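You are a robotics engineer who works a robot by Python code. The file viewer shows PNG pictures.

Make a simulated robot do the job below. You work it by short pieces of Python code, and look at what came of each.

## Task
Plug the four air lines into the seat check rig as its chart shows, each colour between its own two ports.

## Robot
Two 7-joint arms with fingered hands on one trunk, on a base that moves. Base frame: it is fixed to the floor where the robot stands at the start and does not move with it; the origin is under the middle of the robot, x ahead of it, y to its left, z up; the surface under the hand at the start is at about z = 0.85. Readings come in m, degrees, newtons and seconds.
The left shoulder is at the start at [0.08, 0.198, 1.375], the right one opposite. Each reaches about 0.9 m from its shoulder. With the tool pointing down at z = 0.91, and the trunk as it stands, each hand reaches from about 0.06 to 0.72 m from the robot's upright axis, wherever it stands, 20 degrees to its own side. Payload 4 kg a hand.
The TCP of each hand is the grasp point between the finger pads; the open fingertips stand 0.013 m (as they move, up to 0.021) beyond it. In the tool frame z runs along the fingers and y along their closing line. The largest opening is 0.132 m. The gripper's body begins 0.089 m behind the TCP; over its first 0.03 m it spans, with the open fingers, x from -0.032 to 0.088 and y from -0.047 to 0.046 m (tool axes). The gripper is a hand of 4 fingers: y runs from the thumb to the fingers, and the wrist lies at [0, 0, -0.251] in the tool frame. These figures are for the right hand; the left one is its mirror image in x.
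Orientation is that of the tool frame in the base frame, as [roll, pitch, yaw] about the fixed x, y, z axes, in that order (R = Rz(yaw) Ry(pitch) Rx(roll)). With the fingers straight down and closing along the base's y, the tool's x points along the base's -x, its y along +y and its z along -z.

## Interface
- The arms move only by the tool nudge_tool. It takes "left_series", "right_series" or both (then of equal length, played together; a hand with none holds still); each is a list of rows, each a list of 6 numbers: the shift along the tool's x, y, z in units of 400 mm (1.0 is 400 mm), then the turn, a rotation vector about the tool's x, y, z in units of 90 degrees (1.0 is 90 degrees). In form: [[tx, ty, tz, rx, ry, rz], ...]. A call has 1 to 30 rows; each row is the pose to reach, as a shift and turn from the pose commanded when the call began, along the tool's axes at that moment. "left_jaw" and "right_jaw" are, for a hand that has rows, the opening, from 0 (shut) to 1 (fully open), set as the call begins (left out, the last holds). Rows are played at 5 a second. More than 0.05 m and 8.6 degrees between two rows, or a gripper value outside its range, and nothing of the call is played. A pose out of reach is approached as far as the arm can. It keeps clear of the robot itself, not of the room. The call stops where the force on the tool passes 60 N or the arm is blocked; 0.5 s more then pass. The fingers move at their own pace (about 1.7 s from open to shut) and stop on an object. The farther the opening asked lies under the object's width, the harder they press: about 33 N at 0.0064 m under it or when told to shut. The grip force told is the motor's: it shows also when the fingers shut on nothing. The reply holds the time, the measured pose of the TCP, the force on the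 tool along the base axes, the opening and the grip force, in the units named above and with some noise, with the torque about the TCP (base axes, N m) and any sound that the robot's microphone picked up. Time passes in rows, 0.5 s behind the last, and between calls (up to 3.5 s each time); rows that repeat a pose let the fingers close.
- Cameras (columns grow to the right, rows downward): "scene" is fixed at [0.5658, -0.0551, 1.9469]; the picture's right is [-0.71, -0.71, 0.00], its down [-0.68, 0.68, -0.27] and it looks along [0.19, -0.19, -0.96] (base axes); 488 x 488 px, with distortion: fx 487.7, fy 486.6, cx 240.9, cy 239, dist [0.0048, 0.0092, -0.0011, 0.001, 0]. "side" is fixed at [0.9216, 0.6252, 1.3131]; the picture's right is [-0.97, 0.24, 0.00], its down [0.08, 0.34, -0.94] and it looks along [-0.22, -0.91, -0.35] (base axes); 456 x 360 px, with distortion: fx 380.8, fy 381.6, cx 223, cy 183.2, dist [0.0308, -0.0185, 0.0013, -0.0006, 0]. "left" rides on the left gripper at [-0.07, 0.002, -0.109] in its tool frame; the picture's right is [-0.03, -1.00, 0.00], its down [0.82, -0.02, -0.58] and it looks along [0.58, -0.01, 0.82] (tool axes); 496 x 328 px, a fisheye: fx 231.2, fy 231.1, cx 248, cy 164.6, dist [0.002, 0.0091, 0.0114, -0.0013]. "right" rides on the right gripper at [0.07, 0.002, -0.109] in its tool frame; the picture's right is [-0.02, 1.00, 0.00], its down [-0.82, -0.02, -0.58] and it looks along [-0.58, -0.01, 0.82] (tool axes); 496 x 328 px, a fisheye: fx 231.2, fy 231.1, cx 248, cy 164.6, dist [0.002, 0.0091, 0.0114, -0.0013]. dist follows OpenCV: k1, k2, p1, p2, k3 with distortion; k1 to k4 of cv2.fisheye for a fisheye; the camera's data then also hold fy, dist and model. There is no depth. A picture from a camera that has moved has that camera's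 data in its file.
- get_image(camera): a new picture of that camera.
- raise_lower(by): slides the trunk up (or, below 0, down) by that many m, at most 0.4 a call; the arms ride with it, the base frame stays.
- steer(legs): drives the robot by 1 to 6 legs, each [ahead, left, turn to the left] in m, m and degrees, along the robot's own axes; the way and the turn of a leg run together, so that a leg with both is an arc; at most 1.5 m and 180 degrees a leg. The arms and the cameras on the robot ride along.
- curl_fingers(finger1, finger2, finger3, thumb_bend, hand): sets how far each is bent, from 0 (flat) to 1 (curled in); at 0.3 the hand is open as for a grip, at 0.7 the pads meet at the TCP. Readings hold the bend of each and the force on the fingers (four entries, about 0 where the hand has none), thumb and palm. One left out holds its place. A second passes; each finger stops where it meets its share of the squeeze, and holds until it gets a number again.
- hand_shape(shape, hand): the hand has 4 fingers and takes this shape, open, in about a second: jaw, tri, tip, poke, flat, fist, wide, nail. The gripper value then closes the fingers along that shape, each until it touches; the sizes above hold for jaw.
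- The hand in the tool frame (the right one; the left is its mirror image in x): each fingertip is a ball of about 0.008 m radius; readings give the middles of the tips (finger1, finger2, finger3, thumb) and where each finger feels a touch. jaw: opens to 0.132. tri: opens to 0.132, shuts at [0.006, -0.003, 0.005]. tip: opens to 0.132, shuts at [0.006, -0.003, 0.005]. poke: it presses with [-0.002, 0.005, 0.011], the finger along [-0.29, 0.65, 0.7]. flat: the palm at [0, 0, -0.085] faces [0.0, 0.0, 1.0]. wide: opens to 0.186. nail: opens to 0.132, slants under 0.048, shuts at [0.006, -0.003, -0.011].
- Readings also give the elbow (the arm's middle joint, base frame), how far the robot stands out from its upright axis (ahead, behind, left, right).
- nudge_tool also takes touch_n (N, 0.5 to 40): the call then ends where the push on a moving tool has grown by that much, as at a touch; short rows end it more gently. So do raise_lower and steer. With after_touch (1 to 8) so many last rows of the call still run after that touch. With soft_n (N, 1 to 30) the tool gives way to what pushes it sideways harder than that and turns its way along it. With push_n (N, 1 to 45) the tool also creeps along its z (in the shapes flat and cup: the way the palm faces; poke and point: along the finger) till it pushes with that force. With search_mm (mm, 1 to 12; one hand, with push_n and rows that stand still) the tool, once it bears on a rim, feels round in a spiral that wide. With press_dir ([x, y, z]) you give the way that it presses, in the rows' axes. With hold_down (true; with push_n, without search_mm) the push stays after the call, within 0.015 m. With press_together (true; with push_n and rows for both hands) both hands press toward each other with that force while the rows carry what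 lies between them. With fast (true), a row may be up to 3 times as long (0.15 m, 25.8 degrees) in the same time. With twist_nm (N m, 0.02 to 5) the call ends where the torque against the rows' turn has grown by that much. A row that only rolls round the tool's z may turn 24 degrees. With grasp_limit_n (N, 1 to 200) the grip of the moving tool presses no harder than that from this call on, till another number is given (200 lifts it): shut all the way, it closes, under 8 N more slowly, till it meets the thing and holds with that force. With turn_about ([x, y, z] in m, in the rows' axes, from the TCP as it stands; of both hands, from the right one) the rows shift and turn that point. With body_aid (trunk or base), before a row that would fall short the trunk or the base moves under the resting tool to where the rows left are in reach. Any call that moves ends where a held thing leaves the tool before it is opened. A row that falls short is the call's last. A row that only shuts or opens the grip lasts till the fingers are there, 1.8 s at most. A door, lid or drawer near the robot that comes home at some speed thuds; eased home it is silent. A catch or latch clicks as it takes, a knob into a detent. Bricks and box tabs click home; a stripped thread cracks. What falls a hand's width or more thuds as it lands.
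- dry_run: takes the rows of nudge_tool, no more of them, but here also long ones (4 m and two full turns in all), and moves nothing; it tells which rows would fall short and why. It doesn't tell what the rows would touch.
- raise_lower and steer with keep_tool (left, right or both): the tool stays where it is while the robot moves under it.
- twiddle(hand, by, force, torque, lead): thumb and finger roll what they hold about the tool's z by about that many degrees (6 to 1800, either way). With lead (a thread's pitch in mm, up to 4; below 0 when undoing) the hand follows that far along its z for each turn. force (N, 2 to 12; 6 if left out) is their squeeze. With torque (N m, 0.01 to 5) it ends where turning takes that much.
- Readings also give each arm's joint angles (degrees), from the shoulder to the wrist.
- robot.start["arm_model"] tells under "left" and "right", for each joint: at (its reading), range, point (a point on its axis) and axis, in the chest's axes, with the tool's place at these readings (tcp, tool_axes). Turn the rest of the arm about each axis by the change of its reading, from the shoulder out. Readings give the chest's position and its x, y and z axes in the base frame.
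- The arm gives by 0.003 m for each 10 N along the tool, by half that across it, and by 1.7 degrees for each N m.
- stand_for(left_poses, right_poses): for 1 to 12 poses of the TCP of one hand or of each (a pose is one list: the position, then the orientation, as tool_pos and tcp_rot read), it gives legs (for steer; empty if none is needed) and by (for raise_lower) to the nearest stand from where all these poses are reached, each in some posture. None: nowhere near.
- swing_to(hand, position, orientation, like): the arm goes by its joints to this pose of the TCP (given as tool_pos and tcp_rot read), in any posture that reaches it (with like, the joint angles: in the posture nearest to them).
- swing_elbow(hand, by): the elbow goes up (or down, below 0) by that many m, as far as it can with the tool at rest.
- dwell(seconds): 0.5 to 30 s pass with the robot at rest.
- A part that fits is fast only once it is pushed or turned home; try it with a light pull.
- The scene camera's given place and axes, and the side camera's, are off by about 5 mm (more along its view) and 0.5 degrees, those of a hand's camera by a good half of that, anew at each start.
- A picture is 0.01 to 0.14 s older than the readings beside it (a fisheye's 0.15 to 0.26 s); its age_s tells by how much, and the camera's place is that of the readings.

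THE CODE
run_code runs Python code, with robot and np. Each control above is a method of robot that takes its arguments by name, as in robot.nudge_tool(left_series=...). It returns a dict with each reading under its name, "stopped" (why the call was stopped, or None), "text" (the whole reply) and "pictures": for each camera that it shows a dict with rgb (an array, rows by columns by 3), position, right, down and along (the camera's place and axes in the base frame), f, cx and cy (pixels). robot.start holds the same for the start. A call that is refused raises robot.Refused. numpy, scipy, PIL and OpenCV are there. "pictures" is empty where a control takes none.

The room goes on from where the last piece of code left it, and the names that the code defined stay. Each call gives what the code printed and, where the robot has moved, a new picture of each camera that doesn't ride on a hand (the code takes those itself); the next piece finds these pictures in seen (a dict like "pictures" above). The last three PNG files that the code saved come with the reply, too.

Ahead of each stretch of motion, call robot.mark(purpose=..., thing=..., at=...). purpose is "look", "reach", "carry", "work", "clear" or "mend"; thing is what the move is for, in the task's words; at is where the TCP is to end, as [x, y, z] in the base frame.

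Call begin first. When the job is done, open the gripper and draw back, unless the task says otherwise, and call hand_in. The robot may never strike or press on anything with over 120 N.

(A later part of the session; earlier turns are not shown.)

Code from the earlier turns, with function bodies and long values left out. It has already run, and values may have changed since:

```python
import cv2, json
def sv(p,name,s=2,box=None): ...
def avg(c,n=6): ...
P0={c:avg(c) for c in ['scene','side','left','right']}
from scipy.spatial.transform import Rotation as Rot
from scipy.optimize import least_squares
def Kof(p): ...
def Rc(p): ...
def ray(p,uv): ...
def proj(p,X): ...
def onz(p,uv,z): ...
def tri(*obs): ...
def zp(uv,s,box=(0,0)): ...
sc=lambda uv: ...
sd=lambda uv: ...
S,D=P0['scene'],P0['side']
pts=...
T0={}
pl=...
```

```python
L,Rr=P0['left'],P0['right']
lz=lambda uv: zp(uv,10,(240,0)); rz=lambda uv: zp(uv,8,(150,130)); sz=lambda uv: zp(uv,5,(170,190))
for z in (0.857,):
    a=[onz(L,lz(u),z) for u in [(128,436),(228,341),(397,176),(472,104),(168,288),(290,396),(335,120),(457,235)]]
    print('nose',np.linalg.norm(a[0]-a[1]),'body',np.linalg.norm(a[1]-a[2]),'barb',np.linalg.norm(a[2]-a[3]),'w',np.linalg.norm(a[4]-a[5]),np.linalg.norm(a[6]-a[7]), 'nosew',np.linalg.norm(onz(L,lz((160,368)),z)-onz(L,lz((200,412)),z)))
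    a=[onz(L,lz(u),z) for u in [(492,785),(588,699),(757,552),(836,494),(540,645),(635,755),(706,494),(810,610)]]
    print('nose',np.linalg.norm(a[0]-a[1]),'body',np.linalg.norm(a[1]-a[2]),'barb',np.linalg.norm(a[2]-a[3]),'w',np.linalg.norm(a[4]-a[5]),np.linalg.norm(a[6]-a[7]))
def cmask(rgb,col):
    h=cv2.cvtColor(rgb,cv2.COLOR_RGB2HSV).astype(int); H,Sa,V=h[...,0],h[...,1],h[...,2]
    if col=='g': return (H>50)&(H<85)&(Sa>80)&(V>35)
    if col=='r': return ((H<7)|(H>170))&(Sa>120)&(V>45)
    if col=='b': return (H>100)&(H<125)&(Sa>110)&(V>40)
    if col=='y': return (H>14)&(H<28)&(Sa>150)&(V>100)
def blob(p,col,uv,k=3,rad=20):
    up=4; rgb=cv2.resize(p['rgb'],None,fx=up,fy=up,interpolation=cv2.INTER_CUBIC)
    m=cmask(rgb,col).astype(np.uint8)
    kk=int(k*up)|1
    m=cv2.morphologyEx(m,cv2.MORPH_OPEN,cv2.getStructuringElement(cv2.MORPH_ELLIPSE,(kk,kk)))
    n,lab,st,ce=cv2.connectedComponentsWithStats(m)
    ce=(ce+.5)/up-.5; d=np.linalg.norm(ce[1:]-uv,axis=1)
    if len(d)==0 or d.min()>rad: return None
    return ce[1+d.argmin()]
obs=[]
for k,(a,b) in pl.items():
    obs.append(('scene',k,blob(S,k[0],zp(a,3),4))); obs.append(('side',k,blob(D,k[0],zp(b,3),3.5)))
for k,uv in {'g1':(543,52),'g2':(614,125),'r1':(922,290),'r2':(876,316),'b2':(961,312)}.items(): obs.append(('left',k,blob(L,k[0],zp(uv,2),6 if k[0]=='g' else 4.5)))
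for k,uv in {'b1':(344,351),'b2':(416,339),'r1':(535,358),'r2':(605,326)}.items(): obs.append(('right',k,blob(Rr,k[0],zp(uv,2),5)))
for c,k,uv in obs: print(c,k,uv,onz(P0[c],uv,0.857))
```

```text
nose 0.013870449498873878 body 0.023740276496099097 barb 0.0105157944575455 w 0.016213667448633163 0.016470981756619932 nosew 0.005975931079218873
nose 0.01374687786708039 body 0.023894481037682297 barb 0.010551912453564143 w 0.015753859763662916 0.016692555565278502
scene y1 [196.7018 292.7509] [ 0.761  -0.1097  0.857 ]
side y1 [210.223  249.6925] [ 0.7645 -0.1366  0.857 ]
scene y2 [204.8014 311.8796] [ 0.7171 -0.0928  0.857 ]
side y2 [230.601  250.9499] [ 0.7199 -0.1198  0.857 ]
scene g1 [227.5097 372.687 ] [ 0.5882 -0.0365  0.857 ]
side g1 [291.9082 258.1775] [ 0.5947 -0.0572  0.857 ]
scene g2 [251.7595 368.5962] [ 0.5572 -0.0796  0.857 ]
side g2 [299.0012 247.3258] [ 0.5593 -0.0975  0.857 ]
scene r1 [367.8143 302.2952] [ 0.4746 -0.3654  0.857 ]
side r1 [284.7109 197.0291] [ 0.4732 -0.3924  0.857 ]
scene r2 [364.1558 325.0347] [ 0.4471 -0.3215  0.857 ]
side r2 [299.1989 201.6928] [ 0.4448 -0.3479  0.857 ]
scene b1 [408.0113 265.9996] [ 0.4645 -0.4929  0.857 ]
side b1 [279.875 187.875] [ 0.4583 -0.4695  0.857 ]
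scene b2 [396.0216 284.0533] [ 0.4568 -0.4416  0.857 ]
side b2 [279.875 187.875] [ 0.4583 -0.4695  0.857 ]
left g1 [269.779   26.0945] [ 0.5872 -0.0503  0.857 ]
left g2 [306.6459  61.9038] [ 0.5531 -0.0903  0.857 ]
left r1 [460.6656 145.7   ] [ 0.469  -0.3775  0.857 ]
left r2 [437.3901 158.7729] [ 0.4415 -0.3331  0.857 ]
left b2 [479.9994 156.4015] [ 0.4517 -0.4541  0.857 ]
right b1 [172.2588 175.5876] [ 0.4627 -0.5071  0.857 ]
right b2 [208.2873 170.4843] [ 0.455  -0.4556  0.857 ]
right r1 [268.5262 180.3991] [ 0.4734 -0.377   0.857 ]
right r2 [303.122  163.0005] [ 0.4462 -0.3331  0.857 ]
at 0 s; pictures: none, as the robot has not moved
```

```python
def adj(p,x):
    q=dict(p); R0=Rc(p); R=R0@Rot.from_rotvec(x[3:6]).as_matrix()
    q['position']=np.array(p['position'])+R0@x[:3]; q['right'],q['down'],q['along']=R[:,0],R[:,1],R[:,2]; return q
ob=[(c,k,uv) for c,k,uv in obs if not(c=='side' and k=='b1') and not (c=='scene' and k=='g1')]
ob+=[('side','b1',np.array(zp((817,548),3))),('scene','g1',np.array(sz((290,906))))]
for k,(a,b) in pts.items(): ob+=[('scene',k,np.array(sc(a))),('side',k,np.array(sd(b)))]
names=list(T0); cams=['scene','side','left','right']; PN=['AIR','IN','A','B','C','1','2','3']
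def res(x):
    C={c:adj(P0[c],x[6*i:6*i+6]) for i,c in enumerate(cams)}; X=dict(zip(names,x[26:].reshape(-1,3))); r=[]
    for c,k,uv in ob: r+=list((proj(C[c],X[k])-uv)/(0.5 if k in pl or k in PN else 0.9))
    for i,c in enumerate(cams):
        s=1 if i<2 else .5
        r+=list(x[6*i:6*i+3]/(np.array([.004,.004,.007])*s))+list(x[6*i+3:6*i+6]/(np.radians(.45)*s))
    for k in pl: r.append((X[k][2]-x[24])/.0005)
    for k in PN: r.append((X[k][2]-x[25])/.0005)
    r.append((x[24]-.857)/.005)
    return np.array(r)
x0=np.r_[np.zeros(24),.857,.9,np.array([T0[k] for k in names]).ravel()]
so=least_squares(res,x0,x_scale=.005); x=so.x
print(so.cost,len(so.fun)-len(x0)); 
for i,c in enumerate(cams): print(c,x[6*i:6*i+3],np.degrees(x[6*i+3:6*i+6]))
print(x[24:26]); T1=dict(zip(names,x[26:].reshape(-1,3)))
CAL={c:x[6*i:6*i+6].copy() for i,c in enumerate(cams)}
for k in names: print(k,T1[k])
pp=np.array([T1[k] for k in PN]); u,s,v=np.linalg.svd(pp[:,:2]-pp[:,:2].mean(0)); print(v,np.degrees(np.arctan2(v[1,1],v[1,0])))
print((pp[:,:2]-pp[0,:2])@v.T, pp[:,:2].mean(0)@v[1])
Sc=adj(S,CAL['scene'])
for k,(a,b) in {'y1':((88,547),(172,487)),'y2':((130,642),(216,585)),'g1':((293,965),(288,858)),'r1':((1046,574),(938,551)),'r2':((1028,688),(920,665)),'b1':((1241,412),(1150,354)),'b2':((1181,502),(1090,443))}.items():
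    d=onz(Sc,sz(a),x[24])-onz(Sc,sz(b),x[24]); print(k,np.degrees(np.arctan2(d[1],d[0])),np.linalg.norm(d))
for uv in [(1075,260),(0,712),(290,1463),(1330,945),(1463,870),(0,1120),(110,1463)]: print(uv,onz(Sc,zp(uv,3),x[24]-.007))
for uv in [(1010,1282),(1100,1315),(920,1330),(1260,1463),(1042,1378)]: print('base',uv,onz(Sc,zp(uv,3),0.3),onz(Sc,zp(uv,3),0.2))
```

```text
11.973587815254767 61
scene [ 0.0004 -0.0007 -0.0005] [ 0.3038  0.5079 -0.0454]
side [0.0003 0.0011 0.0013] [-0.2052  0.4191 -0.495 ]
left [ 0.0002 -0.0004 -0.0016] [ 0.0196  0.0564 -0.0235]
right [ 0.0003 -0.0006 -0.0003] [ 0.0355  0.0163 -0.0885]
[0.8585 0.8962]
AIR [0.9815 0.078  0.8963]
IN [ 0.9337 -0.0541  0.8962]
A [ 0.9067 -0.1298  0.8963]
B [ 0.8866 -0.1865  0.8962]
C [ 0.8657 -0.242   0.8963]
1 [ 0.8179 -0.3755  0.8962]
2 [ 0.7939 -0.4418  0.8961]
3 [ 0.7697 -0.5077  0.8962]
sup_tl [0.9963 0.1171 0.9628]
sup_tr [0.9682 0.0383 0.9646]
sup_bl [1.0692 0.0916 0.9615]
g_tl [ 0.9454 -0.0254  0.9733]
g_tr [ 0.856  -0.2741  0.9747]
g_bl [ 1.0367 -0.057   0.9721]
g_br [ 0.9455 -0.3069  0.9745]
n_tl [ 0.8288 -0.3464  0.9643]
n_tr [ 0.7608 -0.5384  0.963 ]
n_bl [ 0.9024 -0.3708  0.9629]
n_foot [ 0.8291 -0.3481  0.8522]
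g_foot [ 0.9461 -0.0264  0.8511]
y1 [ 0.7587 -0.1221  0.8587]
y2 [ 0.7148 -0.1053  0.8587]
g1 [ 0.5886 -0.0505  0.8583]
g2 [ 0.5544 -0.0905  0.8584]
r1 [ 0.4709 -0.3769  0.8587]
r2 [ 0.4435 -0.3331  0.8587]
b1 [ 0.4609 -0.506   0.8585]
b2 [ 0.4533 -0.4546  0.8584]
[[-0.3399 -0.9405]
 [ 0.9405 -0.3399]] -19.871581916870607
[[ 0.      0.    ]
 [ 0.1405 -0.    ]
 [ 0.2209  0.0003]
 [ 0.281   0.0006]
 [ 0.3403 -0.0001]
 [ 0.4821  0.0002]
 [ 0.5526  0.0003]
 [ 0.6228 -0.0001]] 0.8967070251897522
y1 81.25990100178258 0.04606841280175684
y2 78.81301100437274 0.04550277023122373
g1 138.02593955801927 0.04465227243865817
r1 -147.3136698478812 0.048813109360228917
r2 -147.1646958974782 0.048193754181000324
b1 -169.91994646030057 0.0476230069028312
b2 -169.9963555209902 0.04738113587010454
(1075, 260) [ 0.8535 -0.7836  0.8515]
(0, 712) [1.1783 0.1113 0.8515]
(290, 1463) [0.6148 0.2988 0.8515]
(1330, 945) [ 0.3332 -0.4774  0.8515]
(1463, 870) [ 0.2975 -0.5933  0.8515]
(0, 1120) [0.9335 0.299  0.8515]
(110, 1463) [0.7012 0.3841 0.8515]
base (1010, 1282) [ 0.2335 -0.1704  0.3   ] [ 0.2134 -0.1774  0.2   ]
base (1100, 1315) [ 0.145  -0.2128  0.3   ] [ 0.1194 -0.2224  0.2   ]
base (920, 1330) [ 0.2689 -0.0687  0.3   ] [ 0.2509 -0.0694  0.2   ]
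base (1260, 1463) [-0.063  -0.2212  0.3   ] [-0.1011 -0.2312  0.2   ]
base (1042, 1378) [ 0.1477 -0.124   0.3   ] [ 0.1223 -0.1281  0.2   ]
at 0 s; pictures: none, as the robot has not moved
```

```python
AM=robot.start['arm_model']
def rv(a,t):
    K=np.array([[0,-a[2],a[1]],[a[2],0,-a[0]],[-a[1],a[0],0]]); return np.eye(3)+np.sin(t)*K+(1-np.cos(t))*K@K
def fk(h,q,full=False):
    m=AM[h]; R=np.eye(3); p=np.zeros(3); pts_=[]; ax=[]
    for i in range(7):
        a=np.array(m['axis'][i]); a=a/np.linalg.norm(a); c=np.array(m['point'][i])
        pts_.append(R@c+p); ax.append(R@a)
        Ri=rv(a,np.radians(q[i]-m['at'][i])); p=p+R@(c-Ri@c); R=R@Ri
    P_=R@np.array(m['tcp'])+p; Rt=R@np.array(m['tool_axes']).T
    return (P_,Rt,np.array(pts_),np.array(ax)) if full else (P_,Rt)
def ik(h,P_,R_,q0,it=60):
    lo,hi=np.array(AM[h]['range']).T; q=np.clip(np.array(q0,float),lo,hi)
    for i in range(it):
        p,R,c,a=fk(h,q,True)
        e=np.r_[P_-p,0.3*Rot.from_matrix(R_@R.T).as_rotvec()]
        if np.linalg.norm(e)<2e-4 and i>3: break
        J=np.vstack([np.cross(a,p-c).T,0.3*a.T]); w=np.ones(7)
        for k in range(3):
            Jw=J*w; dq=w*(Jw.T@np.linalg.solve(Jw@Jw.T+1e-4*np.eye(6),e))
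            bad=((q<=lo+1e-6)&(dq<0))|((q>=hi-1e-6)&(dq>0))
            if not bad.any(): break
            w[bad]=0
        dq=np.degrees(dq); dq*=min(1,20/max(1e-9,np.abs(dq).max())); q=np.clip(q+dq,lo,hi)
    return q,np.linalg.norm(e)
YAW=-19.87; nv=np.array([np.cos(np.radians(YAW)),np.sin(np.radians(YAW)),0]); tv=np.array([-nv[1],nv[0],0]); zv=np.array([0,0,1.])
def NT(X): return np.array([X@nv,X@tv,X[2]])
def XY(n,t,z): return n*nv+t*tv+z*zv
def toolR(head,tilt,sg):
    # head: world heading of plug nose; tilt: fingers lean toward nose; sg=+1: tool x toward nose
    d=np.array([np.cos(np.radians(head)),np.sin(np.radians(head)),0]); t=np.radians(tilt)
    z=-zv*np.cos(t)+d*np.sin(t); x=sg*(d*np.cos(t)+zv*np.sin(t)); return np.stack([x,np.cross(z,x),z],1)
HEAD={'y1':81,'y2':79,'g1':137,'g2':137,'r1':-147,'r2':-147,'b1':-170,'b2':-170}
rng=np.random.default_rng(0)
def sols(h,Pw,Rw,base,n=10):
    bn,bt,yaw,zc=base; Rb=rv(zv,np.radians(yaw)); o=XY(bn,bt,zc)
    P_=Rb.T@(Pw-o); R_=Rb.T@Rw; lo,hi=np.array(AM[h]['range']).T; out={}
    for i in range(n):
        q0=np.array(AM[h]['at']); q0[4]=rng.uniform(-150,150); q0[5]=(-1)**i*120; q0[6]=rng.uniform(-150,150)
        q,e=ik(h,P_,R_,q0)
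        if e<1e-3: out.setdefault(int(np.sign(q[5])),q.round().astype(int).tolist())
    return out
base=(0.25,0.05,YAW,1.42)
for h in ['right','left']:
  print(h)
  for k in PN: print(k,sols(h,T1[k]-.015*nv,toolR(YAW,15,1),base))
  for k in HEAD: print(k,sols(h,T1[k],toolR(HEAD[k],15,1),base))
```

```text
right
AIR {}
IN {}
A {}
B {-1: [-29, 55, -23, 52, 17, -85, 145]}
C {1: [-24, 26, 42, 10, 152, 75, -85], -1: [-24, 25, 37, 19, 16, -80, 138]}
1 {1: [-8, 27, 0, 69, 148, 98, -112], -1: [-8, 11, 44, 32, 23, -86, 124]}
2 {-1: [0, 9, 63, 6, 21, -74, 111]}
3 {-1: [8, 12, 41, 36, 28, -88, 107], 1: [8, 10, 47, 28, 158, 85, -123]}
y1 {-1: [-27, 15, 39, 27, 42, -91, 41], 1: [-27, 29, -2, 62, 162, 103, 163]}
y2 {1: [-30, 17, 3, 73, 160, 107, 167], -1: [-30, 4, 35, 49, 45, -100, 51]}
g1 {-1: [-42, -15, 72, 22, 46, -103, 5], 1: [-42, 6, 10, 80, 148, 128, 112]}
g2 {1: [-38, 1, 5, 93, 144, 134, 105], -1: [-38, -25, 63, 48, 51, -114, 9]}
r1 {-1: [-1, -16, 12, 103, 40, -138, -92], 1: [-1, -47, 74, 57, 131, 113, 1]}
r2 {1: [-8, -43, 48, 85, 124, 127, -1], -1: [-8, -47, 56, 80, 32, -123, -92]}
b1 {1: [23, -22, 54, 57, 126, 121, -5], -1: [23, -7, 20, 83, 38, -135, -95]}
b2 {1: [17, -38, 74, 47, 131, 114, 6], -1: [17, -23, 40, 77, 37, -131, -91]}
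left
AIR {1: [18, 36, -10, 68, 155, 96, 43], -1: [18, 28, 9, 57, 33, -94, -80]}
IN {-1: [2, 26, 0, 71, 31, -99, -62], 1: [2, 32, -12, 78, 150, 100, 57]}
A {1: [-7, 25, 4, 67, 148, 98, 67], -1: [-7, 22, 13, 61, 27, -97, -53]}
B {-1: [-14, 24, 13, 57, 25, -95, -47], 1: [-14, 25, 10, 59, 147, 96, 75]}
C {-1: [-20, 46, -25, 72, 23, -94, -41], 1: [-20, 31, 4, 57, 147, 94, 83]}
1 {}
2 {}
3 {}
y1 {-1: [-21, 15, 19, 56, 29, -121, 73], 1: [-21, 25, -5, 72, 123, 125, 167]}
y2 {-1: [-23, 5, 19, 69, 33, -128, 76], 1: [-23, 8, 13, 74, 121, 129, 164]}
g1 {1: [-22, -25, 45, 73, 127, 138, -144], -1: [-22, -10, 13, 95, 62, -151, 151]}
g2 {1: [-31, -20, 35, 79, 127, 142, -137], -1: [-31, -25, 46, 71, 54, -137, 150]}
r1 {-1: [-54, 27, -4, 68, 48, -105, -130], 1: [-54, 32, -14, 73, 161, 105, -16]}
r2 {1: [-56, 10, 13, 72, 159, 109, -15], -1: [-56, 9, 15, 70, 49, -108, -126]}
b1 {}
b2 {}
at 0 s; pictures: none, as the robot has not moved
```

```python
for z in (.15,.25,.35):
    print(z,[onz(L,zp(u,2),z) for u in [(475,200),(475,228),(475,345),(372,290),(582,290),(415,345),(535,345)]])
print('box',[NT(onz(Sc,zp(u,3),z)) for z in (0,.3) for u in [(1215,1010),(1300,1175),(1400,1187),(1463,1150),(1335,680),(1450,622)]])
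print('leg',[NT(onz(Rr,zp(u,2),0)) for u in [(425,75)]])
print(robot.stand_for(right_poses=[list(T1['3']-.015*nv)+[180,0,-20],list(T1['A']-.015*nv)+[180,0,-20]])['text'])
base=(0.32,0.05,YAW,1.40)
for sg in (1,-1):
  for k in PN: print(sg,k,sols('right',T1[k]-.015*nv,toolR(YAW,15,sg),base))
  for k in HEAD: print(sg,k,sols('right',T1[k],toolR(HEAD[k],15,sg),base))
```

```text
0.15 [array([0.2601, 0.0102, 0.15  ]), array([0.1944, 0.0098, 0.15  ]), array([-0.1281,  0.0097,  0.15  ]), array([0.0314, 0.2602, 0.15  ]), array([ 0.0433, -0.2457,  0.15  ]), array([-0.1327,  0.1658,  0.15  ]), array([-0.124 , -0.1445,  0.15  ])]
0.25 [array([0.295, 0.006, 0.25 ]), array([0.2363, 0.0057, 0.25  ]), array([-0.052 ,  0.0055,  0.25  ]), array([0.0906, 0.2295, 0.25  ]), array([ 0.1013, -0.2229,  0.25  ]), array([-0.0562,  0.1451,  0.25  ]), array([-0.0484, -0.1323,  0.25  ])]
0.35 [array([0.33  , 0.0017, 0.35  ]), array([0.2782, 0.0015, 0.35  ]), array([0.0241, 0.0014, 0.35  ]), array([0.1498, 0.1989, 0.35  ]), array([ 0.1592, -0.2   ,  0.35  ]), array([0.0204, 0.1245, 0.35  ]), array([ 0.0273, -0.1202,  0.35  ])]
box [array([ 0.4083, -0.5238,  0.    ]), array([ 0.1832, -0.5159,  0.    ]), array([ 0.1168, -0.623 ,  0.    ]), array([ 0.121 , -0.7202,  0.    ]), array([ 0.7302, -0.9069,  0.    ]), array([ 0.7348, -1.0991,  0.    ]), array([ 0.4303, -0.4215,  0.3   ]), array([ 0.2399, -0.4149,  0.3   ]), array([ 0.1837, -0.5055,  0.3   ]), array([ 0.1873, -0.5877,  0.3   ]), array([ 0.7026, -0.7456,  0.3   ]), array([ 0.7065, -0.9082,  0.3   ])]
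leg [array([ 0.5122, -0.4151,  0.    ])]
legs: [[0.375, 0.0, 0.0]]
by: 0.0
1 AIR {}
1 IN {1: [-45, 56, 4, 14, 147, 75, -62], -1: [-45, 58, 5, 10, 9, -73, 160]}
1 A {-1: [-38, 24, 45, 11, 14, -82, 155], 1: [-38, 24, 46, 10, 147, 82, -72]}
1 B {1: [-33, 16, 32, 47, 142, 98, -87], -1: [-33, 11, 58, 15, 16, -85, 149]}
1 C {-1: [-27, 0, 65, 21, 18, -87, 144], 1: [-27, 0, 62, 25, 147, 89, -88]}
1 1 {-1: [-10, -13, 90, 2, 18, -75, 122], 1: [-10, -13, 66, 39, 150, 92, -108]}
1 2 {-1: [0, -9, 49, 57, 31, -100, 121], 1: [0, -13, 63, 44, 152, 94, -118]}
1 3 {-1: [9, -15, 79, 23, 27, -85, 105]}
1 y1 {1: [-31, 14, 3, 82, 156, 115, 164], -1: [-31, -6, 51, 44, 46, -102, 51]}
1 y2 {-1: [-35, -12, 43, 63, 47, -107, 61], 1: [-35, 8, 1, 93, 155, 117, 169]}
1 g1 {-1: [-50, -19, 45, 69, 58, -124, 28], 1: [-50, -6, 19, 89, 146, 133, 117]}
1 g2 {-1: [-46, -39, 68, 61, 53, -116, 19], 1: [-46, -27, 42, 82, 149, 128, 116]}
1 r1 {1: [-1, -49, 48, 94, 122, 128, -9], -1: [-1, -60, 66, 80, 28, -119, -102]}
1 r2 {1: [-12, -61, 55, 94, 127, 123, 6], -1: [-12, -40, 19, 117, 42, -138, -81]}
1 b1 {-1: [28, -46, 77, 54, 26, -115, -110], 1: [28, -13, 12, 104, 110, 143, -28]}
1 b2 {1: [22, -49, 64, 74, 125, 123, -5], -1: [22, -31, 31, 99, 41, -139, -91]}
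-1 AIR {}
-1 IN {1: [-45, 57, 4, 13, 147, 75, 118], -1: [-45, 58, 4, 10, 9, -73, -20]}
-1 A {-1: [-38, 24, 39, 21, 16, -87, -24], 1: [-38, 47, -21, 69, 140, 100, 98]}
-1 B {1: [-33, 26, 6, 67, 139, 105, 90], -1: [-33, 11, 50, 26, 18, -90, -29]}
-1 C {-1: [-27, 35, -24, 92, 28, -109, -29], 1: [-27, 17, 13, 72, 139, 107, 82]}
-1 1 {-1: [-10, -10, 56, 49, 27, -97, -51], 1: [-10, -13, 68, 36, 151, 91, 73]}
-1 2 {1: [0, 25, -21, 104, 143, 113, 53], -1: [0, -13, 63, 44, 28, -94, -62]}
-1 3 {-1: [9, 9, 12, 84, 38, -111, -63], 1: [9, 13, 3, 90, 146, 112, 44]}
-1 y1 {-1: [-31, -2, 39, 55, 48, -106, -126], 1: [-31, -7, 56, 38, 164, 99, -11]}
-1 y2 {1: [-35, -18, 59, 49, 163, 100, -5], -1: [-35, -11, 41, 65, 48, -108, -119]}
-1 g1 {-1: [-50, -15, 37, 76, 60, -128, -149], 1: [-50, -19, 46, 69, 151, 124, -59]}
-1 g2 {1: [-46, -18, 24, 94, 145, 134, -67], -1: [-46, -22, 32, 89, 63, -132, -149]}
-1 r1 {-1: [-1, -64, 73, 75, 26, -115, 76], 1: [-1, -34, 21, 112, 115, 139, 162]}
-1 r2 {-1: [-12, -66, 63, 88, 31, -119, 89], 1: [-12, -35, 11, 122, 115, 141, 172]}
-1 b1 {-1: [28, -47, 79, 53, 25, -114, 70]}
-1 b2 {-1: [22, -56, 79, 62, 27, -115, 77], 1: [22, -25, 20, 106, 112, 142, 159]}
at 0 s; pictures: scene, side
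```

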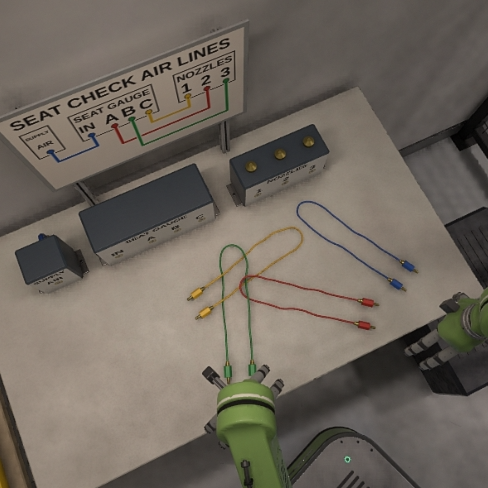

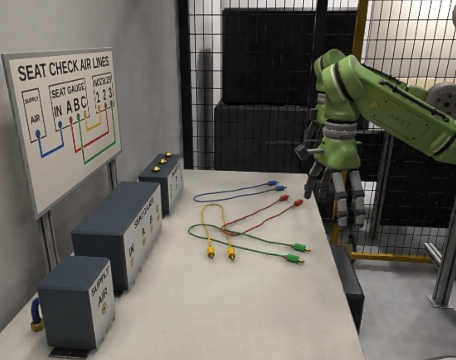

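```python
def ik2(h,Pw,Rw,o,yaw,j7g):
    Rb=rv(zv,np.radians(yaw)); P_=Rb.T@(Pw-o); R_=Rb.T@Rw; best=None
    j1=-np.degrees(np.arctan2(P_[1]+.196,P_[0]-.077))
    for q234 in ([-30,60,65],[10,20,60],[-55,70,90]):
        q,e=ik(h,P_,R_,[j1,*q234,35,-115,j7g])
        if e<1e-3 and q[5]<0: return q.round().astype(int).tolist()
    return None
for sN,sT,zc in [(0.42,0.095,1.375),(0.40,0.095,1.375)]:
  sh=XY(sN,sT,zc); o=sh-np.array([.077,-.196,0]); print('base',o,NT(o))
  for tilt in (0,20):
    for k in PN: print(tilt,k,ik2('right',T1[k]-.012*nv,toolR(YAW,tilt,-1),o,0,-40))
    for k in HEAD: print(tilt,k,[ik2('right',T1[k]+dz*zv,toolR(HEAD[k],tilt,-1),o,0,-130 if k[0] in 'yg' else 80) for dz in (0,.09)])
```

```text
base [0.3503 0.1426 1.375 ] [0.281  0.2532 1.375 ]
0 AIR [-14, 31, 34, 22, 34, -106, -22]
0 IN [0, 8, 51, 35, 39, -117, -30]
0 A [9, 2, 55, 41, 41, -120, -38]
0 B [16, 0, 55, 43, 42, -121, -45]
0 C [23, 0, 55, 44, 42, -122, -52]
0 1 [40, 9, 48, 40, 40, -119, -70]
0 2 [47, 18, 40, 35, 38, -116, -79]
0 3 [54, 32, 30, 28, 35, -109, -89]
0 y1 [[12, -31, 62, 66, 41, -120, -142], [12, -37, 78, 67, 53, -139, -130]]
0 y2 [[10, -42, 64, 75, 41, -120, -138], [10, -49, 80, 77, 53, -138, -127]]
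0 g1 [None, [-1, -66, 58, 117, 54, -140, -172]]
0 g2 [None, [16, -47, 24, 140, 71, -161, -172]]
0 r1 [[82, -31, 57, 73, 43, -123, 17], [82, -37, 73, 74, 56, -143, 31]]
0 r2 [[87, -41, 58, 82, 42, -123, 13], [87, -48, 74, 84, 56, -143, 26]]
0 b1 [[86, 0, 47, 48, 39, -117, 33], [86, -4, 61, 49, 50, -135, 45]]
0 b2 [[86, -14, 53, 58, 41, -120, 35], [86, -18, 69, 58, 53, -139, 47]]
20 AIR [-20, 9, 45, 41, 16, -96, -21]
20 IN [-5, -11, 53, 58, 22, -99, -35]
20 A [6, -17, 54, 64, 26, -99, -46]
20 B [15, -19, 54, 67, 29, -99, -55]
20 C [24, -19, 54, 67, 32, -100, -64]
20 1 [44, -10, 50, 61, 39, -100, -83]
20 2 [52, -1, 46, 55, 41, -100, -91]
20 3 [59, 10, 40, 47, 42, -98, -100]
20 y1 [[26, -28, 62, 60, 62, -124, -151], [26, -35, 80, 60, 75, -141, -136]]
20 y2 [[27, -40, 65, 69, 62, -123, -151], [27, -48, 82, 70, 74, -140, -136]]
20 g1 [[14, -44, 45, 97, 76, -155, -172], None]
20 g2 [None, None]
20 r1 [[67, -35, 54, 79, 18, -115, 26], [67, -39, 66, 84, 29, -134, 33]]
20 r2 [[69, -45, 54, 88, 17, -112, 23], [69, -50, 66, 94, 28, -132, 30]]
20 b1 [[75, 1, 45, 48, 19, -116, 42], [75, -3, 57, 51, 29, -135, 49]]
20 b2 [[74, -13, 51, 57, 21, -120, 44], [74, -17, 64, 60, 32, -139, 52]]
base [0.3315 0.1494 1.375 ] [0.261  0.2532 1.375 ]
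0 AIR [-13, 39, 26, 19, 32, -102, -25]
0 IN [0, 14, 47, 32, 38, -115, -33]
0 A [9, 8, 51, 37, 40, -118, -40]
0 B [16, 6, 52, 39, 40, -119, -46]
0 C [23, 6, 51, 40, 41, -120, -53]
0 1 [39, 15, 44, 36, 39, -117, -70]
0 2 [46, 25, 36, 32, 37, -113, -80]
0 3 [53, 39, 23, 25, 33, -105, -90]
0 y1 [[12, -26, 61, 63, 41, -120, -142], [12, -31, 76, 63, 53, -139, -130]]
0 y2 [[11, -38, 64, 71, 41, -120, -139], [11, -44, 80, 73, 53, -139, -127]]
0 g1 [None, [1, -62, 60, 113, 56, -143, -172]]
0 g2 [None, [17, -48, 32, 133, 72, -161, -172]]
0 r1 [[79, -29, 57, 71, 43, -123, 20], [79, -35, 73, 72, 56, -143, 34]]
0 r2 [[83, -39, 58, 80, 42, -123, 16], [83, -46, 74, 82, 56, -143, 30]]
0 b1 [[84, 2, 46, 46, 38, -116, 35], [84, -1, 60, 47, 50, -134, 46]]
0 b2 [[84, -12, 53, 56, 41, -120, 37], [84, -16, 68, 56, 53, -139, 49]]
20 AIR [-18, 14, 42, 38, 16, -94, -23]
20 IN [-3, -6, 51, 55, 22, -98, -37]
20 A [7, -12, 53, 61, 26, -98, -47]
20 B [15, -14, 53, 63, 29, -99, -55]
20 C [24, -14, 52, 64, 32, -99, -64]
20 1 [43, -5, 48, 58, 38, -99, -83]
20 2 [51, 3, 44, 51, 40, -98, -91]
20 3 [58, 15, 37, 43, 41, -96, -100]
20 y1 [[25, -23, 61, 56, 62, -123, -152], [25, -29, 78, 56, 74, -140, -137]]
20 y2 [[26, -35, 64, 65, 62, -123, -150], [26, -43, 81, 66, 74, -140, -135]]
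20 g1 [[14, -41, 47, 92, 77, -156, -172], [14, -66, 88, 78, 83, -162, -165]]
20 g2 [None, None]
20 r1 [[65, -32, 54, 76, 19, -116, 29], [65, -37, 66, 80, 30, -135, 36]]
20 r2 [[66, -43, 54, 85, 18, -114, 27], [66, -48, 67, 91, 29, -134, 34]]
20 b1 [[73, 4, 43, 45, 19, -116, 44], [73, 0, 56, 48, 29, -134, 51]]
20 b2 [[72, -10, 50, 54, 21, -120, 47], [72, -14, 64, 57, 32, -139, 55]]
at 0 s; pictures: none, as the robot has not moved
```

```python
ST=dict(robot.start)
def upd(r):
    global ST
    ST={**ST,**r}; return r
def pose(h='right',r=None):
    r=r or ST; return np.array(r[h+'_tool_pos']),Rot.from_euler('xyz',r[h+'_tcp_rot'],degrees=True).as_matrix()
def show(r,h='right'):
    print('t',r.get('t'),'stopped',r.get('stopped'),'| NT',NT(np.array(r[h+'_tool_pos'])),'rot',r[h+'_tcp_rot'],'F(NTz)',NT(np.array(r[h+'_ft_force'])).round(1),'gap',r[h+'_finger_gap'],'grip',r[h+'_grasp_force'],'q',r[h+'_joint angles'])
    ex={k:v for k,v in r.items() if not k.startswith(('left_','right_')) and k not in('t','stopped','text','pictures','trunk travel left (down, up)','robot x, y, heading','stands out','chest position','chest axes')}
    if ex: print('  ',ex)
robot.mark(purpose='reach',thing='yellow air line',at=[0.62,-0.446,0.987])
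r=upd(robot.steer(legs=[[0.275,-0.047,0]])); print(r['text'])
```

```text
t: 3.5
left_tool_pos: [0.7953, -0.0794, 0.9854]
left_tcp_rot: [179.8, -0.3, 179.8]
left_ft_force: [0.2, -0.2, 0.2]
left_torque: [-0.02, 0.02, 0.01]
left_finger_gap: 0.1319
left_grasp_force: 0.0
left_shape: jaw
left_bend: [0.3, 0.3, 0.3, 0.3]
left_finger forces: [0.0, 0.0, 0.0, 0.1, 0.1, 0.0]
left_fingertips: [[-0.0177, 0.0741, 0.0043], [0.0179, 0.0742, 0.0051], [0.018, -0.0741, 0.0057], [-0.018, -0.0747, 0.0051]]
left_joint angles: [-27.5, 21.2, 26.4, 70.3, 105.8, 163.8, -136.7]
left_elbow: [0.5396, 0.0565, 1.1259]
right_tool_pos: [0.6216, -0.4477, 0.9852]
right_tcp_rot: [179.9, -0.2, -179.9]
right_ft_force: [0.2, 0.4, 0.3]
right_torque: [0.01, 0.01, -0.02]
right_finger_gap: 0.132
right_grasp_force: 0.0
right_shape: jaw
right_bend: [0.3, 0.3, 0.3, 0.3]
right_finger forces: [0.0, 0.0, 0.0, 0.1, 0.0, 0.0]
right_fingertips: [[0.0178, 0.0739, 0.0055], [-0.0179, 0.0741, 0.0052], [-0.0181, -0.0739, 0.0047], [0.0172, -0.0742, 0.0052]]
right_joint angles: [37.0, -38.0, 83.2, 69.2, 63.7, -152.3, -63.3]
right_elbow: [0.3847, -0.2676, 1.1457]
trunk travel left (down, up): [-0.78, 0.06]
robot x, y, heading: [0.2705, -0.046, -0.1]
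stands out: [0.618, 0.275, 0.287, 0.483]
chest position: [0.2768, -0.0487, 1.371]
chest axes: [[1.0, -0.0016, -0.0031], [0.0017, 1.0, 0.0013], [0.0031, -0.0013, 1.0]]
at 3 s; pictures: scene, side
```

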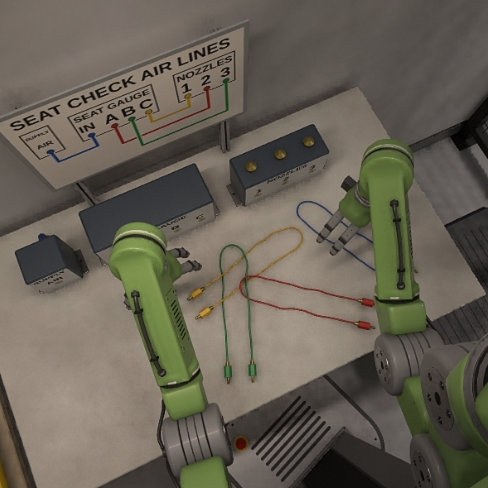

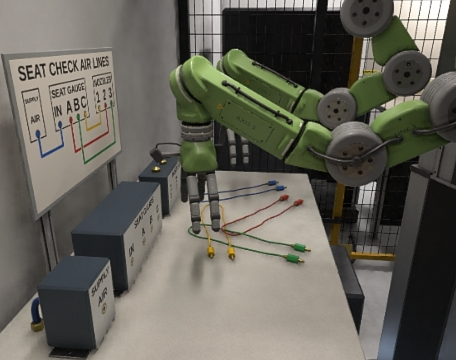

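```python
P1={c:avg(c,4) for c in ['scene','left','right']}
robot.mark(purpose='reach',thing='yellow air line',at=[0.76,-0.122,0.93])
r=upd(robot.hand_shape(shape='tip',hand='right')); print({k:v for k,v in r.items() if k.startswith('right')})
p=avg('right',4)
sv(P1['left'],'left.png',2); sv(P1['right'],'right0.png',2.5); sv(p,'right.png',2.5)
```

```text
{'right_tool_pos': [0.6204, -0.4474, 0.9864], 'right_tcp_rot': [180.0, -0.1, 180.0], 'right_ft_force': [-0.1, 0.4, 0.2], 'right_torque': [0.0, 0.01, 0.02], 'right_finger_gap': 0.132, 'right_grasp_force': 0.1, 'right_shape': 'tip', 'right_bend': [0.3, 0.3, 0.3, 0.3], 'right_finger forces': [0.0, 0.1, 0.1, 0.0, 0.0, 0.1], 'right_fingertips': [[0.0178, 0.0739, 0.0055], [-0.0179, 0.0741, 0.0052], [-0.0181, -0.0739, 0.0047], [0.0172, -0.0742, 0.0052]], 'right_joint angles': [37.0, -38.1, 83.3, 69.3, 63.7, -152.3, -63.3], 'right_elbow': [0.3847, -0.2676, 1.1457]}
at 4 s; pictures: scene, side, left.png, right0.png, right.png
```

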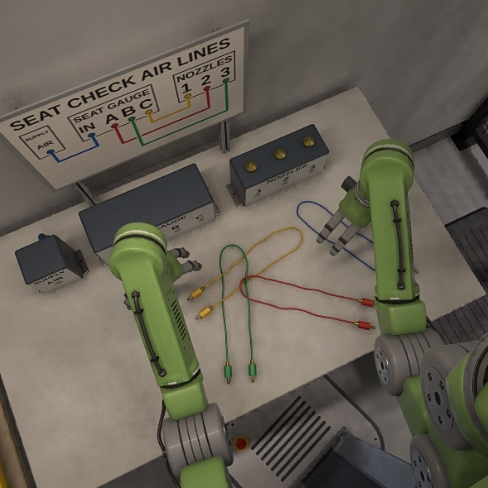

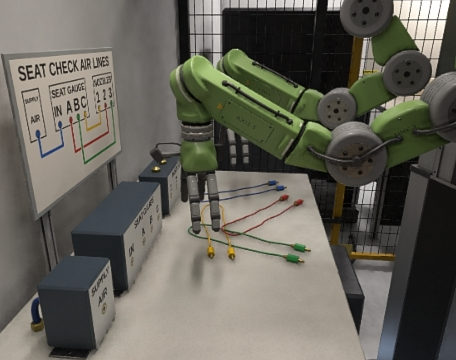

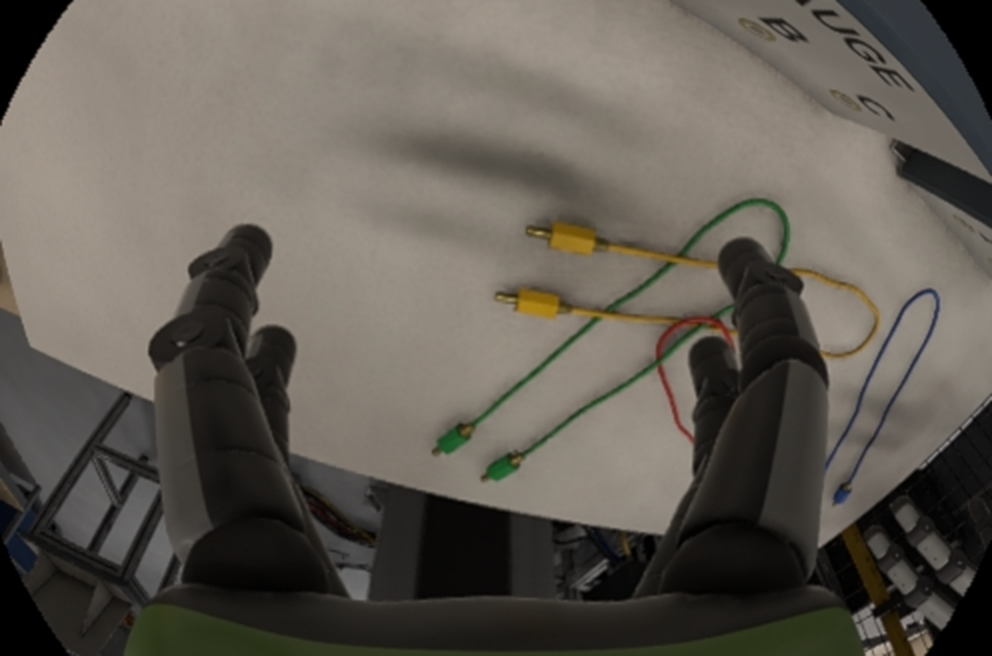

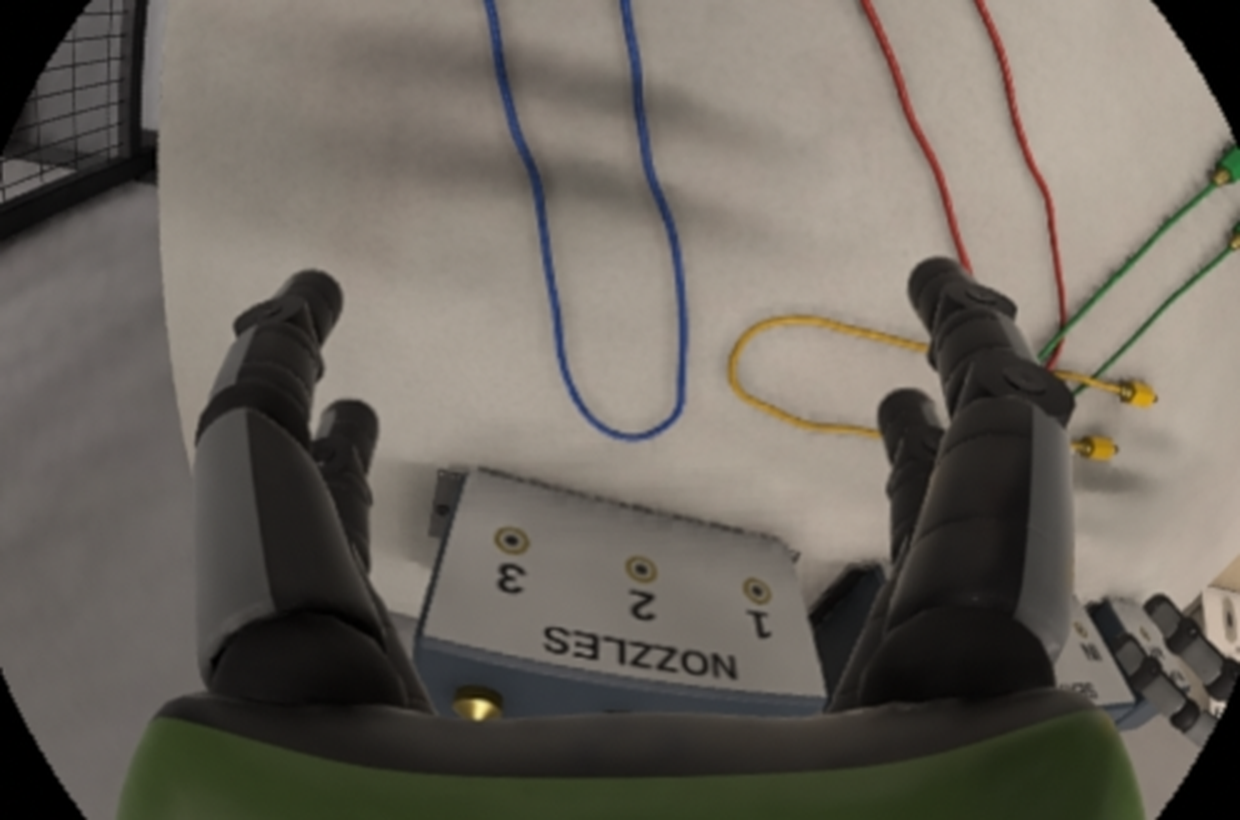

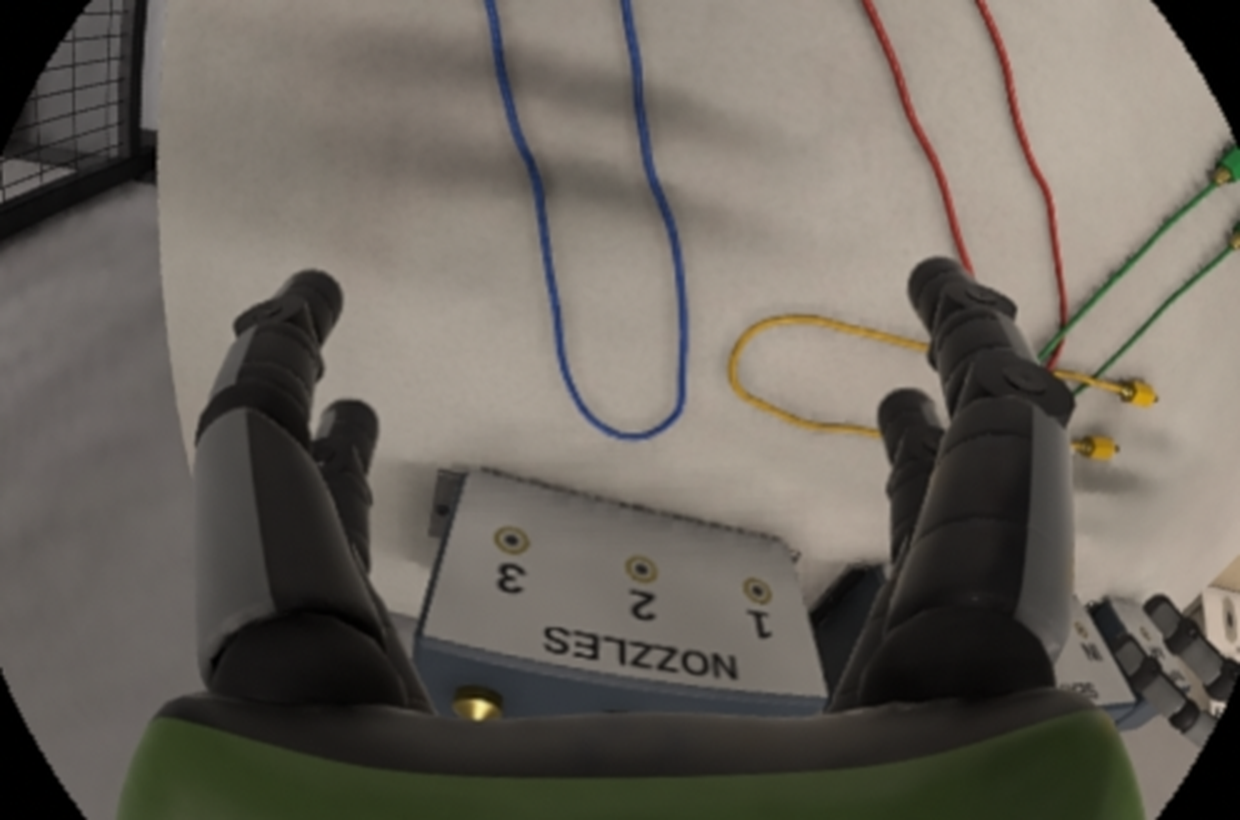

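```python
from scipy.interpolate import PchipInterpolator
def ht(R,sg=-1):
    d=sg*R[:,0]; y=R[:,1]
    hd=np.cross(zv,y)*(-sg); head=np.degrees(np.arctan2(hd[1],hd[0]))
    dd=np.array([np.cos(np.radians(head)),np.sin(np.radians(head)),0])
    return head,np.degrees(np.arctan2(R[:,2]@dd,-R[2,2]))
def torows(P0_,R0,poses):
    return [list(np.r_[R0.T@(p-P0_)/0.4,Rot.from_matrix(R0.T@R).as_rotvec()/(np.pi/2)]) for p,R in poses]
def plan(P0_,R0,wps,sg=-1,vmax=0.04,wmax=7.8,n=None,vend=None):
    # wps: list of (pos, heading(unwrapped, deg), tilt); smooth curve through them with eased ends
    h0,t0=ht(R0,sg); h0+=360*np.round((wps[0][1]-h0)/360)
    W=np.array([[*P0_,h0,t0]]+[[*p,h,t] for p,h,t in wps])
    cost=lambda dW: np.maximum(np.linalg.norm(dW[:,:3],axis=1)/vmax,np.hypot(dW[:,3],dW[:,4])/wmax)
    s=np.r_[0,np.cumsum(cost(np.diff(W,axis=0))+1e-6)]
    f=PchipInterpolator(s,W); ss=np.linspace(0,s[-1],400); Wf=f(ss); c=np.r_[0,np.cumsum(cost(np.diff(Wf,axis=0))+1e-9)]
    tot=c[-1]
    def prof(n):
        i=np.arange(n); return np.minimum(1,np.minimum((i+.8)/2.6,(n-i-.3)/3.0))
    if n is None:
        n=2
        while prof(n).sum()<tot: n+=1
    v=prof(n); u=np.cumsum(v)/v.sum()*tot
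    Wn=f(np.interp(u,c,ss)); E=R0@toolR(h0,t0,sg).T; e=Rot.from_matrix(E).as_rotvec()
    return [(w[:3],Rot.from_rotvec(e*(1-ui/tot)).as_matrix()@toolR(w[3],w[4],sg)) for w,ui in zip(Wn,u)]
pr,Rr_=pose('right'); pl_,Rl=pose('left'); print(ht(Rr_),ht(Rl,-1))
q=[robot.get_image(camera='right')['pictures']['right']['position'] for i in range(3)]; print(q)
tgt=T1['y1']+np.array([0,0,0.065])
A=plan(pr,Rr_,[(tgt+np.array([-0.03,-0.07,0.03]),65,0),(tgt,81,0)],n=17)
B=plan(pl_,Rl,[(np.array([0.70,0.17,0.975]),30,0),(np.array([0.56,0.30,0.965]),65,0)],n=17)
rr,rl=torows(pr,Rr_,A),torows(pl_,Rl,B)
print(robot.dry_run(right_series=rr,left_series=rl)['text'])
print([np.linalg.norm(a[0]-b[0]).round(2) for a,b in zip(A,B)])
```

```text
(np.float64(180.0), np.float64(0.1)) (np.float64(179.7993018668815), np.float64(0.200002436924511))
[array([ 0.5511, -0.4451,  1.0959]), array([ 0.5511, -0.4451,  1.0959]), array([ 0.5511, -0.4451,  1.0959])]
left hand would fall short: row 15, 16, 17 (row 15: the arm would meet the robot's body; short by 0.018 m and 7.0 degrees; the last pose is in reach with the trunk moved by 0.05 m; with body_aid the robot looks for a place from which the rows are in reach)
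right hand would fall short: row 9, 10, 11 (row 9: joint 6, 7 at its end (1 is at the shoulder); short by 0.001 m and 49.0 degrees; no clear posture reaches the last pose from here; it does with the base 0.1 m ahead and 0.0 to the left; it does with the tool turned by [12.0, 9.0, 0.0] degrees about the base axes; with body_aid the robot looks for a place from which the rows are in reach)
left fingertips at the last pose, as now bent (base frame): [[0.5, 0.348, 0.959], [0.484, 0.315, 0.959], [0.619, 0.253, 0.96], [0.634, 0.286, 0.96]]
right fingertips at the last pose, as now bent (base frame): [[0.682, -0.127, 0.92], [0.688, -0.091, 0.92], [0.834, -0.114, 0.92], [0.829, -0.15, 0.92]]
[np.float64(0.41), np.float64(0.41), np.float64(0.41), np.float64(0.41), np.float64(0.4), np.float64(0.4), np.float64(0.4), np.float64(0.4), np.float64(0.4), np.float64(0.4), np.float64(0.4), np.float64(0.41), np.float64(0.42), np.float64(0.43), np.float64(0.45), np.float64(0.46), np.float64(0.47)]
at 4 s; pictures: scene, side
```

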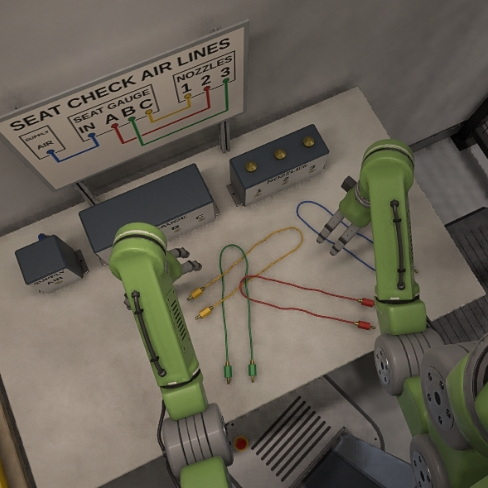

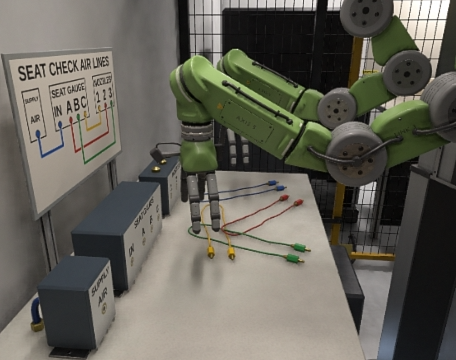

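```python
def ht(R,sg=-1):
    hd=np.cross(zv,R[:,1])*sg; head=np.degrees(np.arctan2(hd[1],hd[0]))
    dd=np.array([np.cos(np.radians(head)),np.sin(np.radians(head)),0])
    return head,np.degrees(np.arctan2(R[:,2]@dd,-R[2,2]))
print(ht(Rr_),ht(Rl),ht(toolR(123,17,-1)))
A=plan(pr,Rr_,[(tgt+np.array([-0.03,-0.07,0.03]),65,0),(tgt,81,0)],n=17)
B=plan(pl_,Rl,[(np.array([0.72,0.17,0.975]),30,3),(np.array([0.60,0.32,0.965]),55,8)],n=17)
rr,rl=torows(pr,Rr_,A),torows(pl_,Rl,B)
print(robot.dry_run(right_series=rr,left_series=rl)['text'])
print(np.array(rr)[-1],np.array(rl)[-1])
```

```text
(np.float64(-7.028955760308871e-15), np.float64(-0.1)) (np.float64(-0.2006981331185205), np.float64(-0.20000243692451114)) (np.float64(123.00000000000001), np.float64(17.0))
every row is in reach
left fingertips at the last pose, as now bent (base frame): [[0.549, 0.378, 0.962], [0.529, 0.349, 0.957], [0.65, 0.264, 0.957], [0.67, 0.293, 0.962]]
right fingertips at the last pose, as now bent (base frame): [[0.682, -0.127, 0.92], [0.688, -0.091, 0.92], [0.834, -0.114, 0.92], [0.829, -0.15, 0.92]]
[-0.3461  0.8133  0.1562  0.0008 -0.0009 -0.9   ] [ 0.486   0.9961  0.0587 -0.0397 -0.0829 -0.6125]
at 4 s; pictures: scene, side
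```

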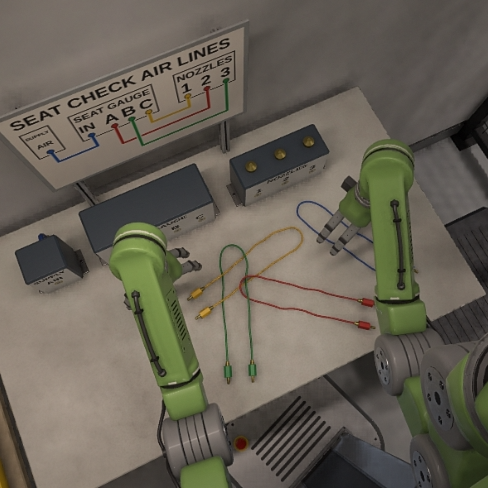

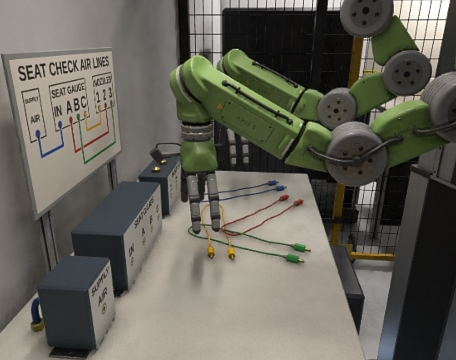

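```python
robot.mark(purpose='reach',thing='yellow air line, first plug',at=[float(v) for v in tgt])
r=upd(robot.nudge_tool(right_series=rr,left_series=rl,right_jaw=0.034/0.132)); show(r); show(r,'left')
print({k:v for k,v in r.items() if k.startswith('right')}, list(r['pictures']))
P2={c:avg(c,4) for c in ['right','left','side']}
sv(P2['right'],'right.png',2.5); sv(P2['side'],'side_z.png',5,(130,130,330,300))
```

```text
t 8.7 stopped None | NT [0.7543 0.1438 0.9248] rot [179.8, -0.1, -99.0] F(NTz) [ 0.  -0.4 -0.8] gap 0.034 grip 0.1 q [-17.0, -9.4, 57.5, 58.7, 51.4, -136.4, -102.8]
   {"left joints allow a turn about the tool's z of": [0.0, -310.0], "right joints allow a turn about the tool's z of": [290.0, -90.0]}
t 8.7 stopped None | NT [0.4544 0.505  0.9638] rot [-179.8, 7.8, -124.8] F(NTz) [-1.7  0.8  0.3] gap 0.1319 grip 0.1 q [32.4, -32.3, 47.3, 107.8, 111.3, 154.4, -134.2]
   {"left joints allow a turn about the tool's z of": [0.0, -310.0], "right joints allow a turn about the tool's z of": [290.0, -90.0]}
{'right_tool_pos': [0.7583, -0.1212, 0.9248], 'right_tcp_rot': [179.8, -0.1, -99.0], 'right_ft_force': [-0.1, -0.4, -0.8], 'right_torque': [-0.03, 0.0, -0.01], 'right_finger_gap': 0.034, 'right_grasp_force': 0.1, 'right_shape': 'tip', 'right_bend': [0.6, 0.6, 0.6, 0.59], 'right_finger forces': [0.0, 0.1, 0.1, 0.0, 0.0, 0.1], 'right_fingertips': [[0.018, 0.0244, 0.0046], [-0.018, 0.0252, 0.0055], [-0.0186, -0.0256, 0.0049], [0.0182, -0.0248, 0.0052]], 'right_joint angles': [-17.0, -9.4, 57.5, 58.7, 51.4, -136.4, -102.8], 'right_elbow': [0.4685, -0.2087, 1.1217], "right joints allow a turn about the tool's z of": [290.0, -90.0]} []
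at 9 s; pictures: scene, side, right.png, side_z.png
```

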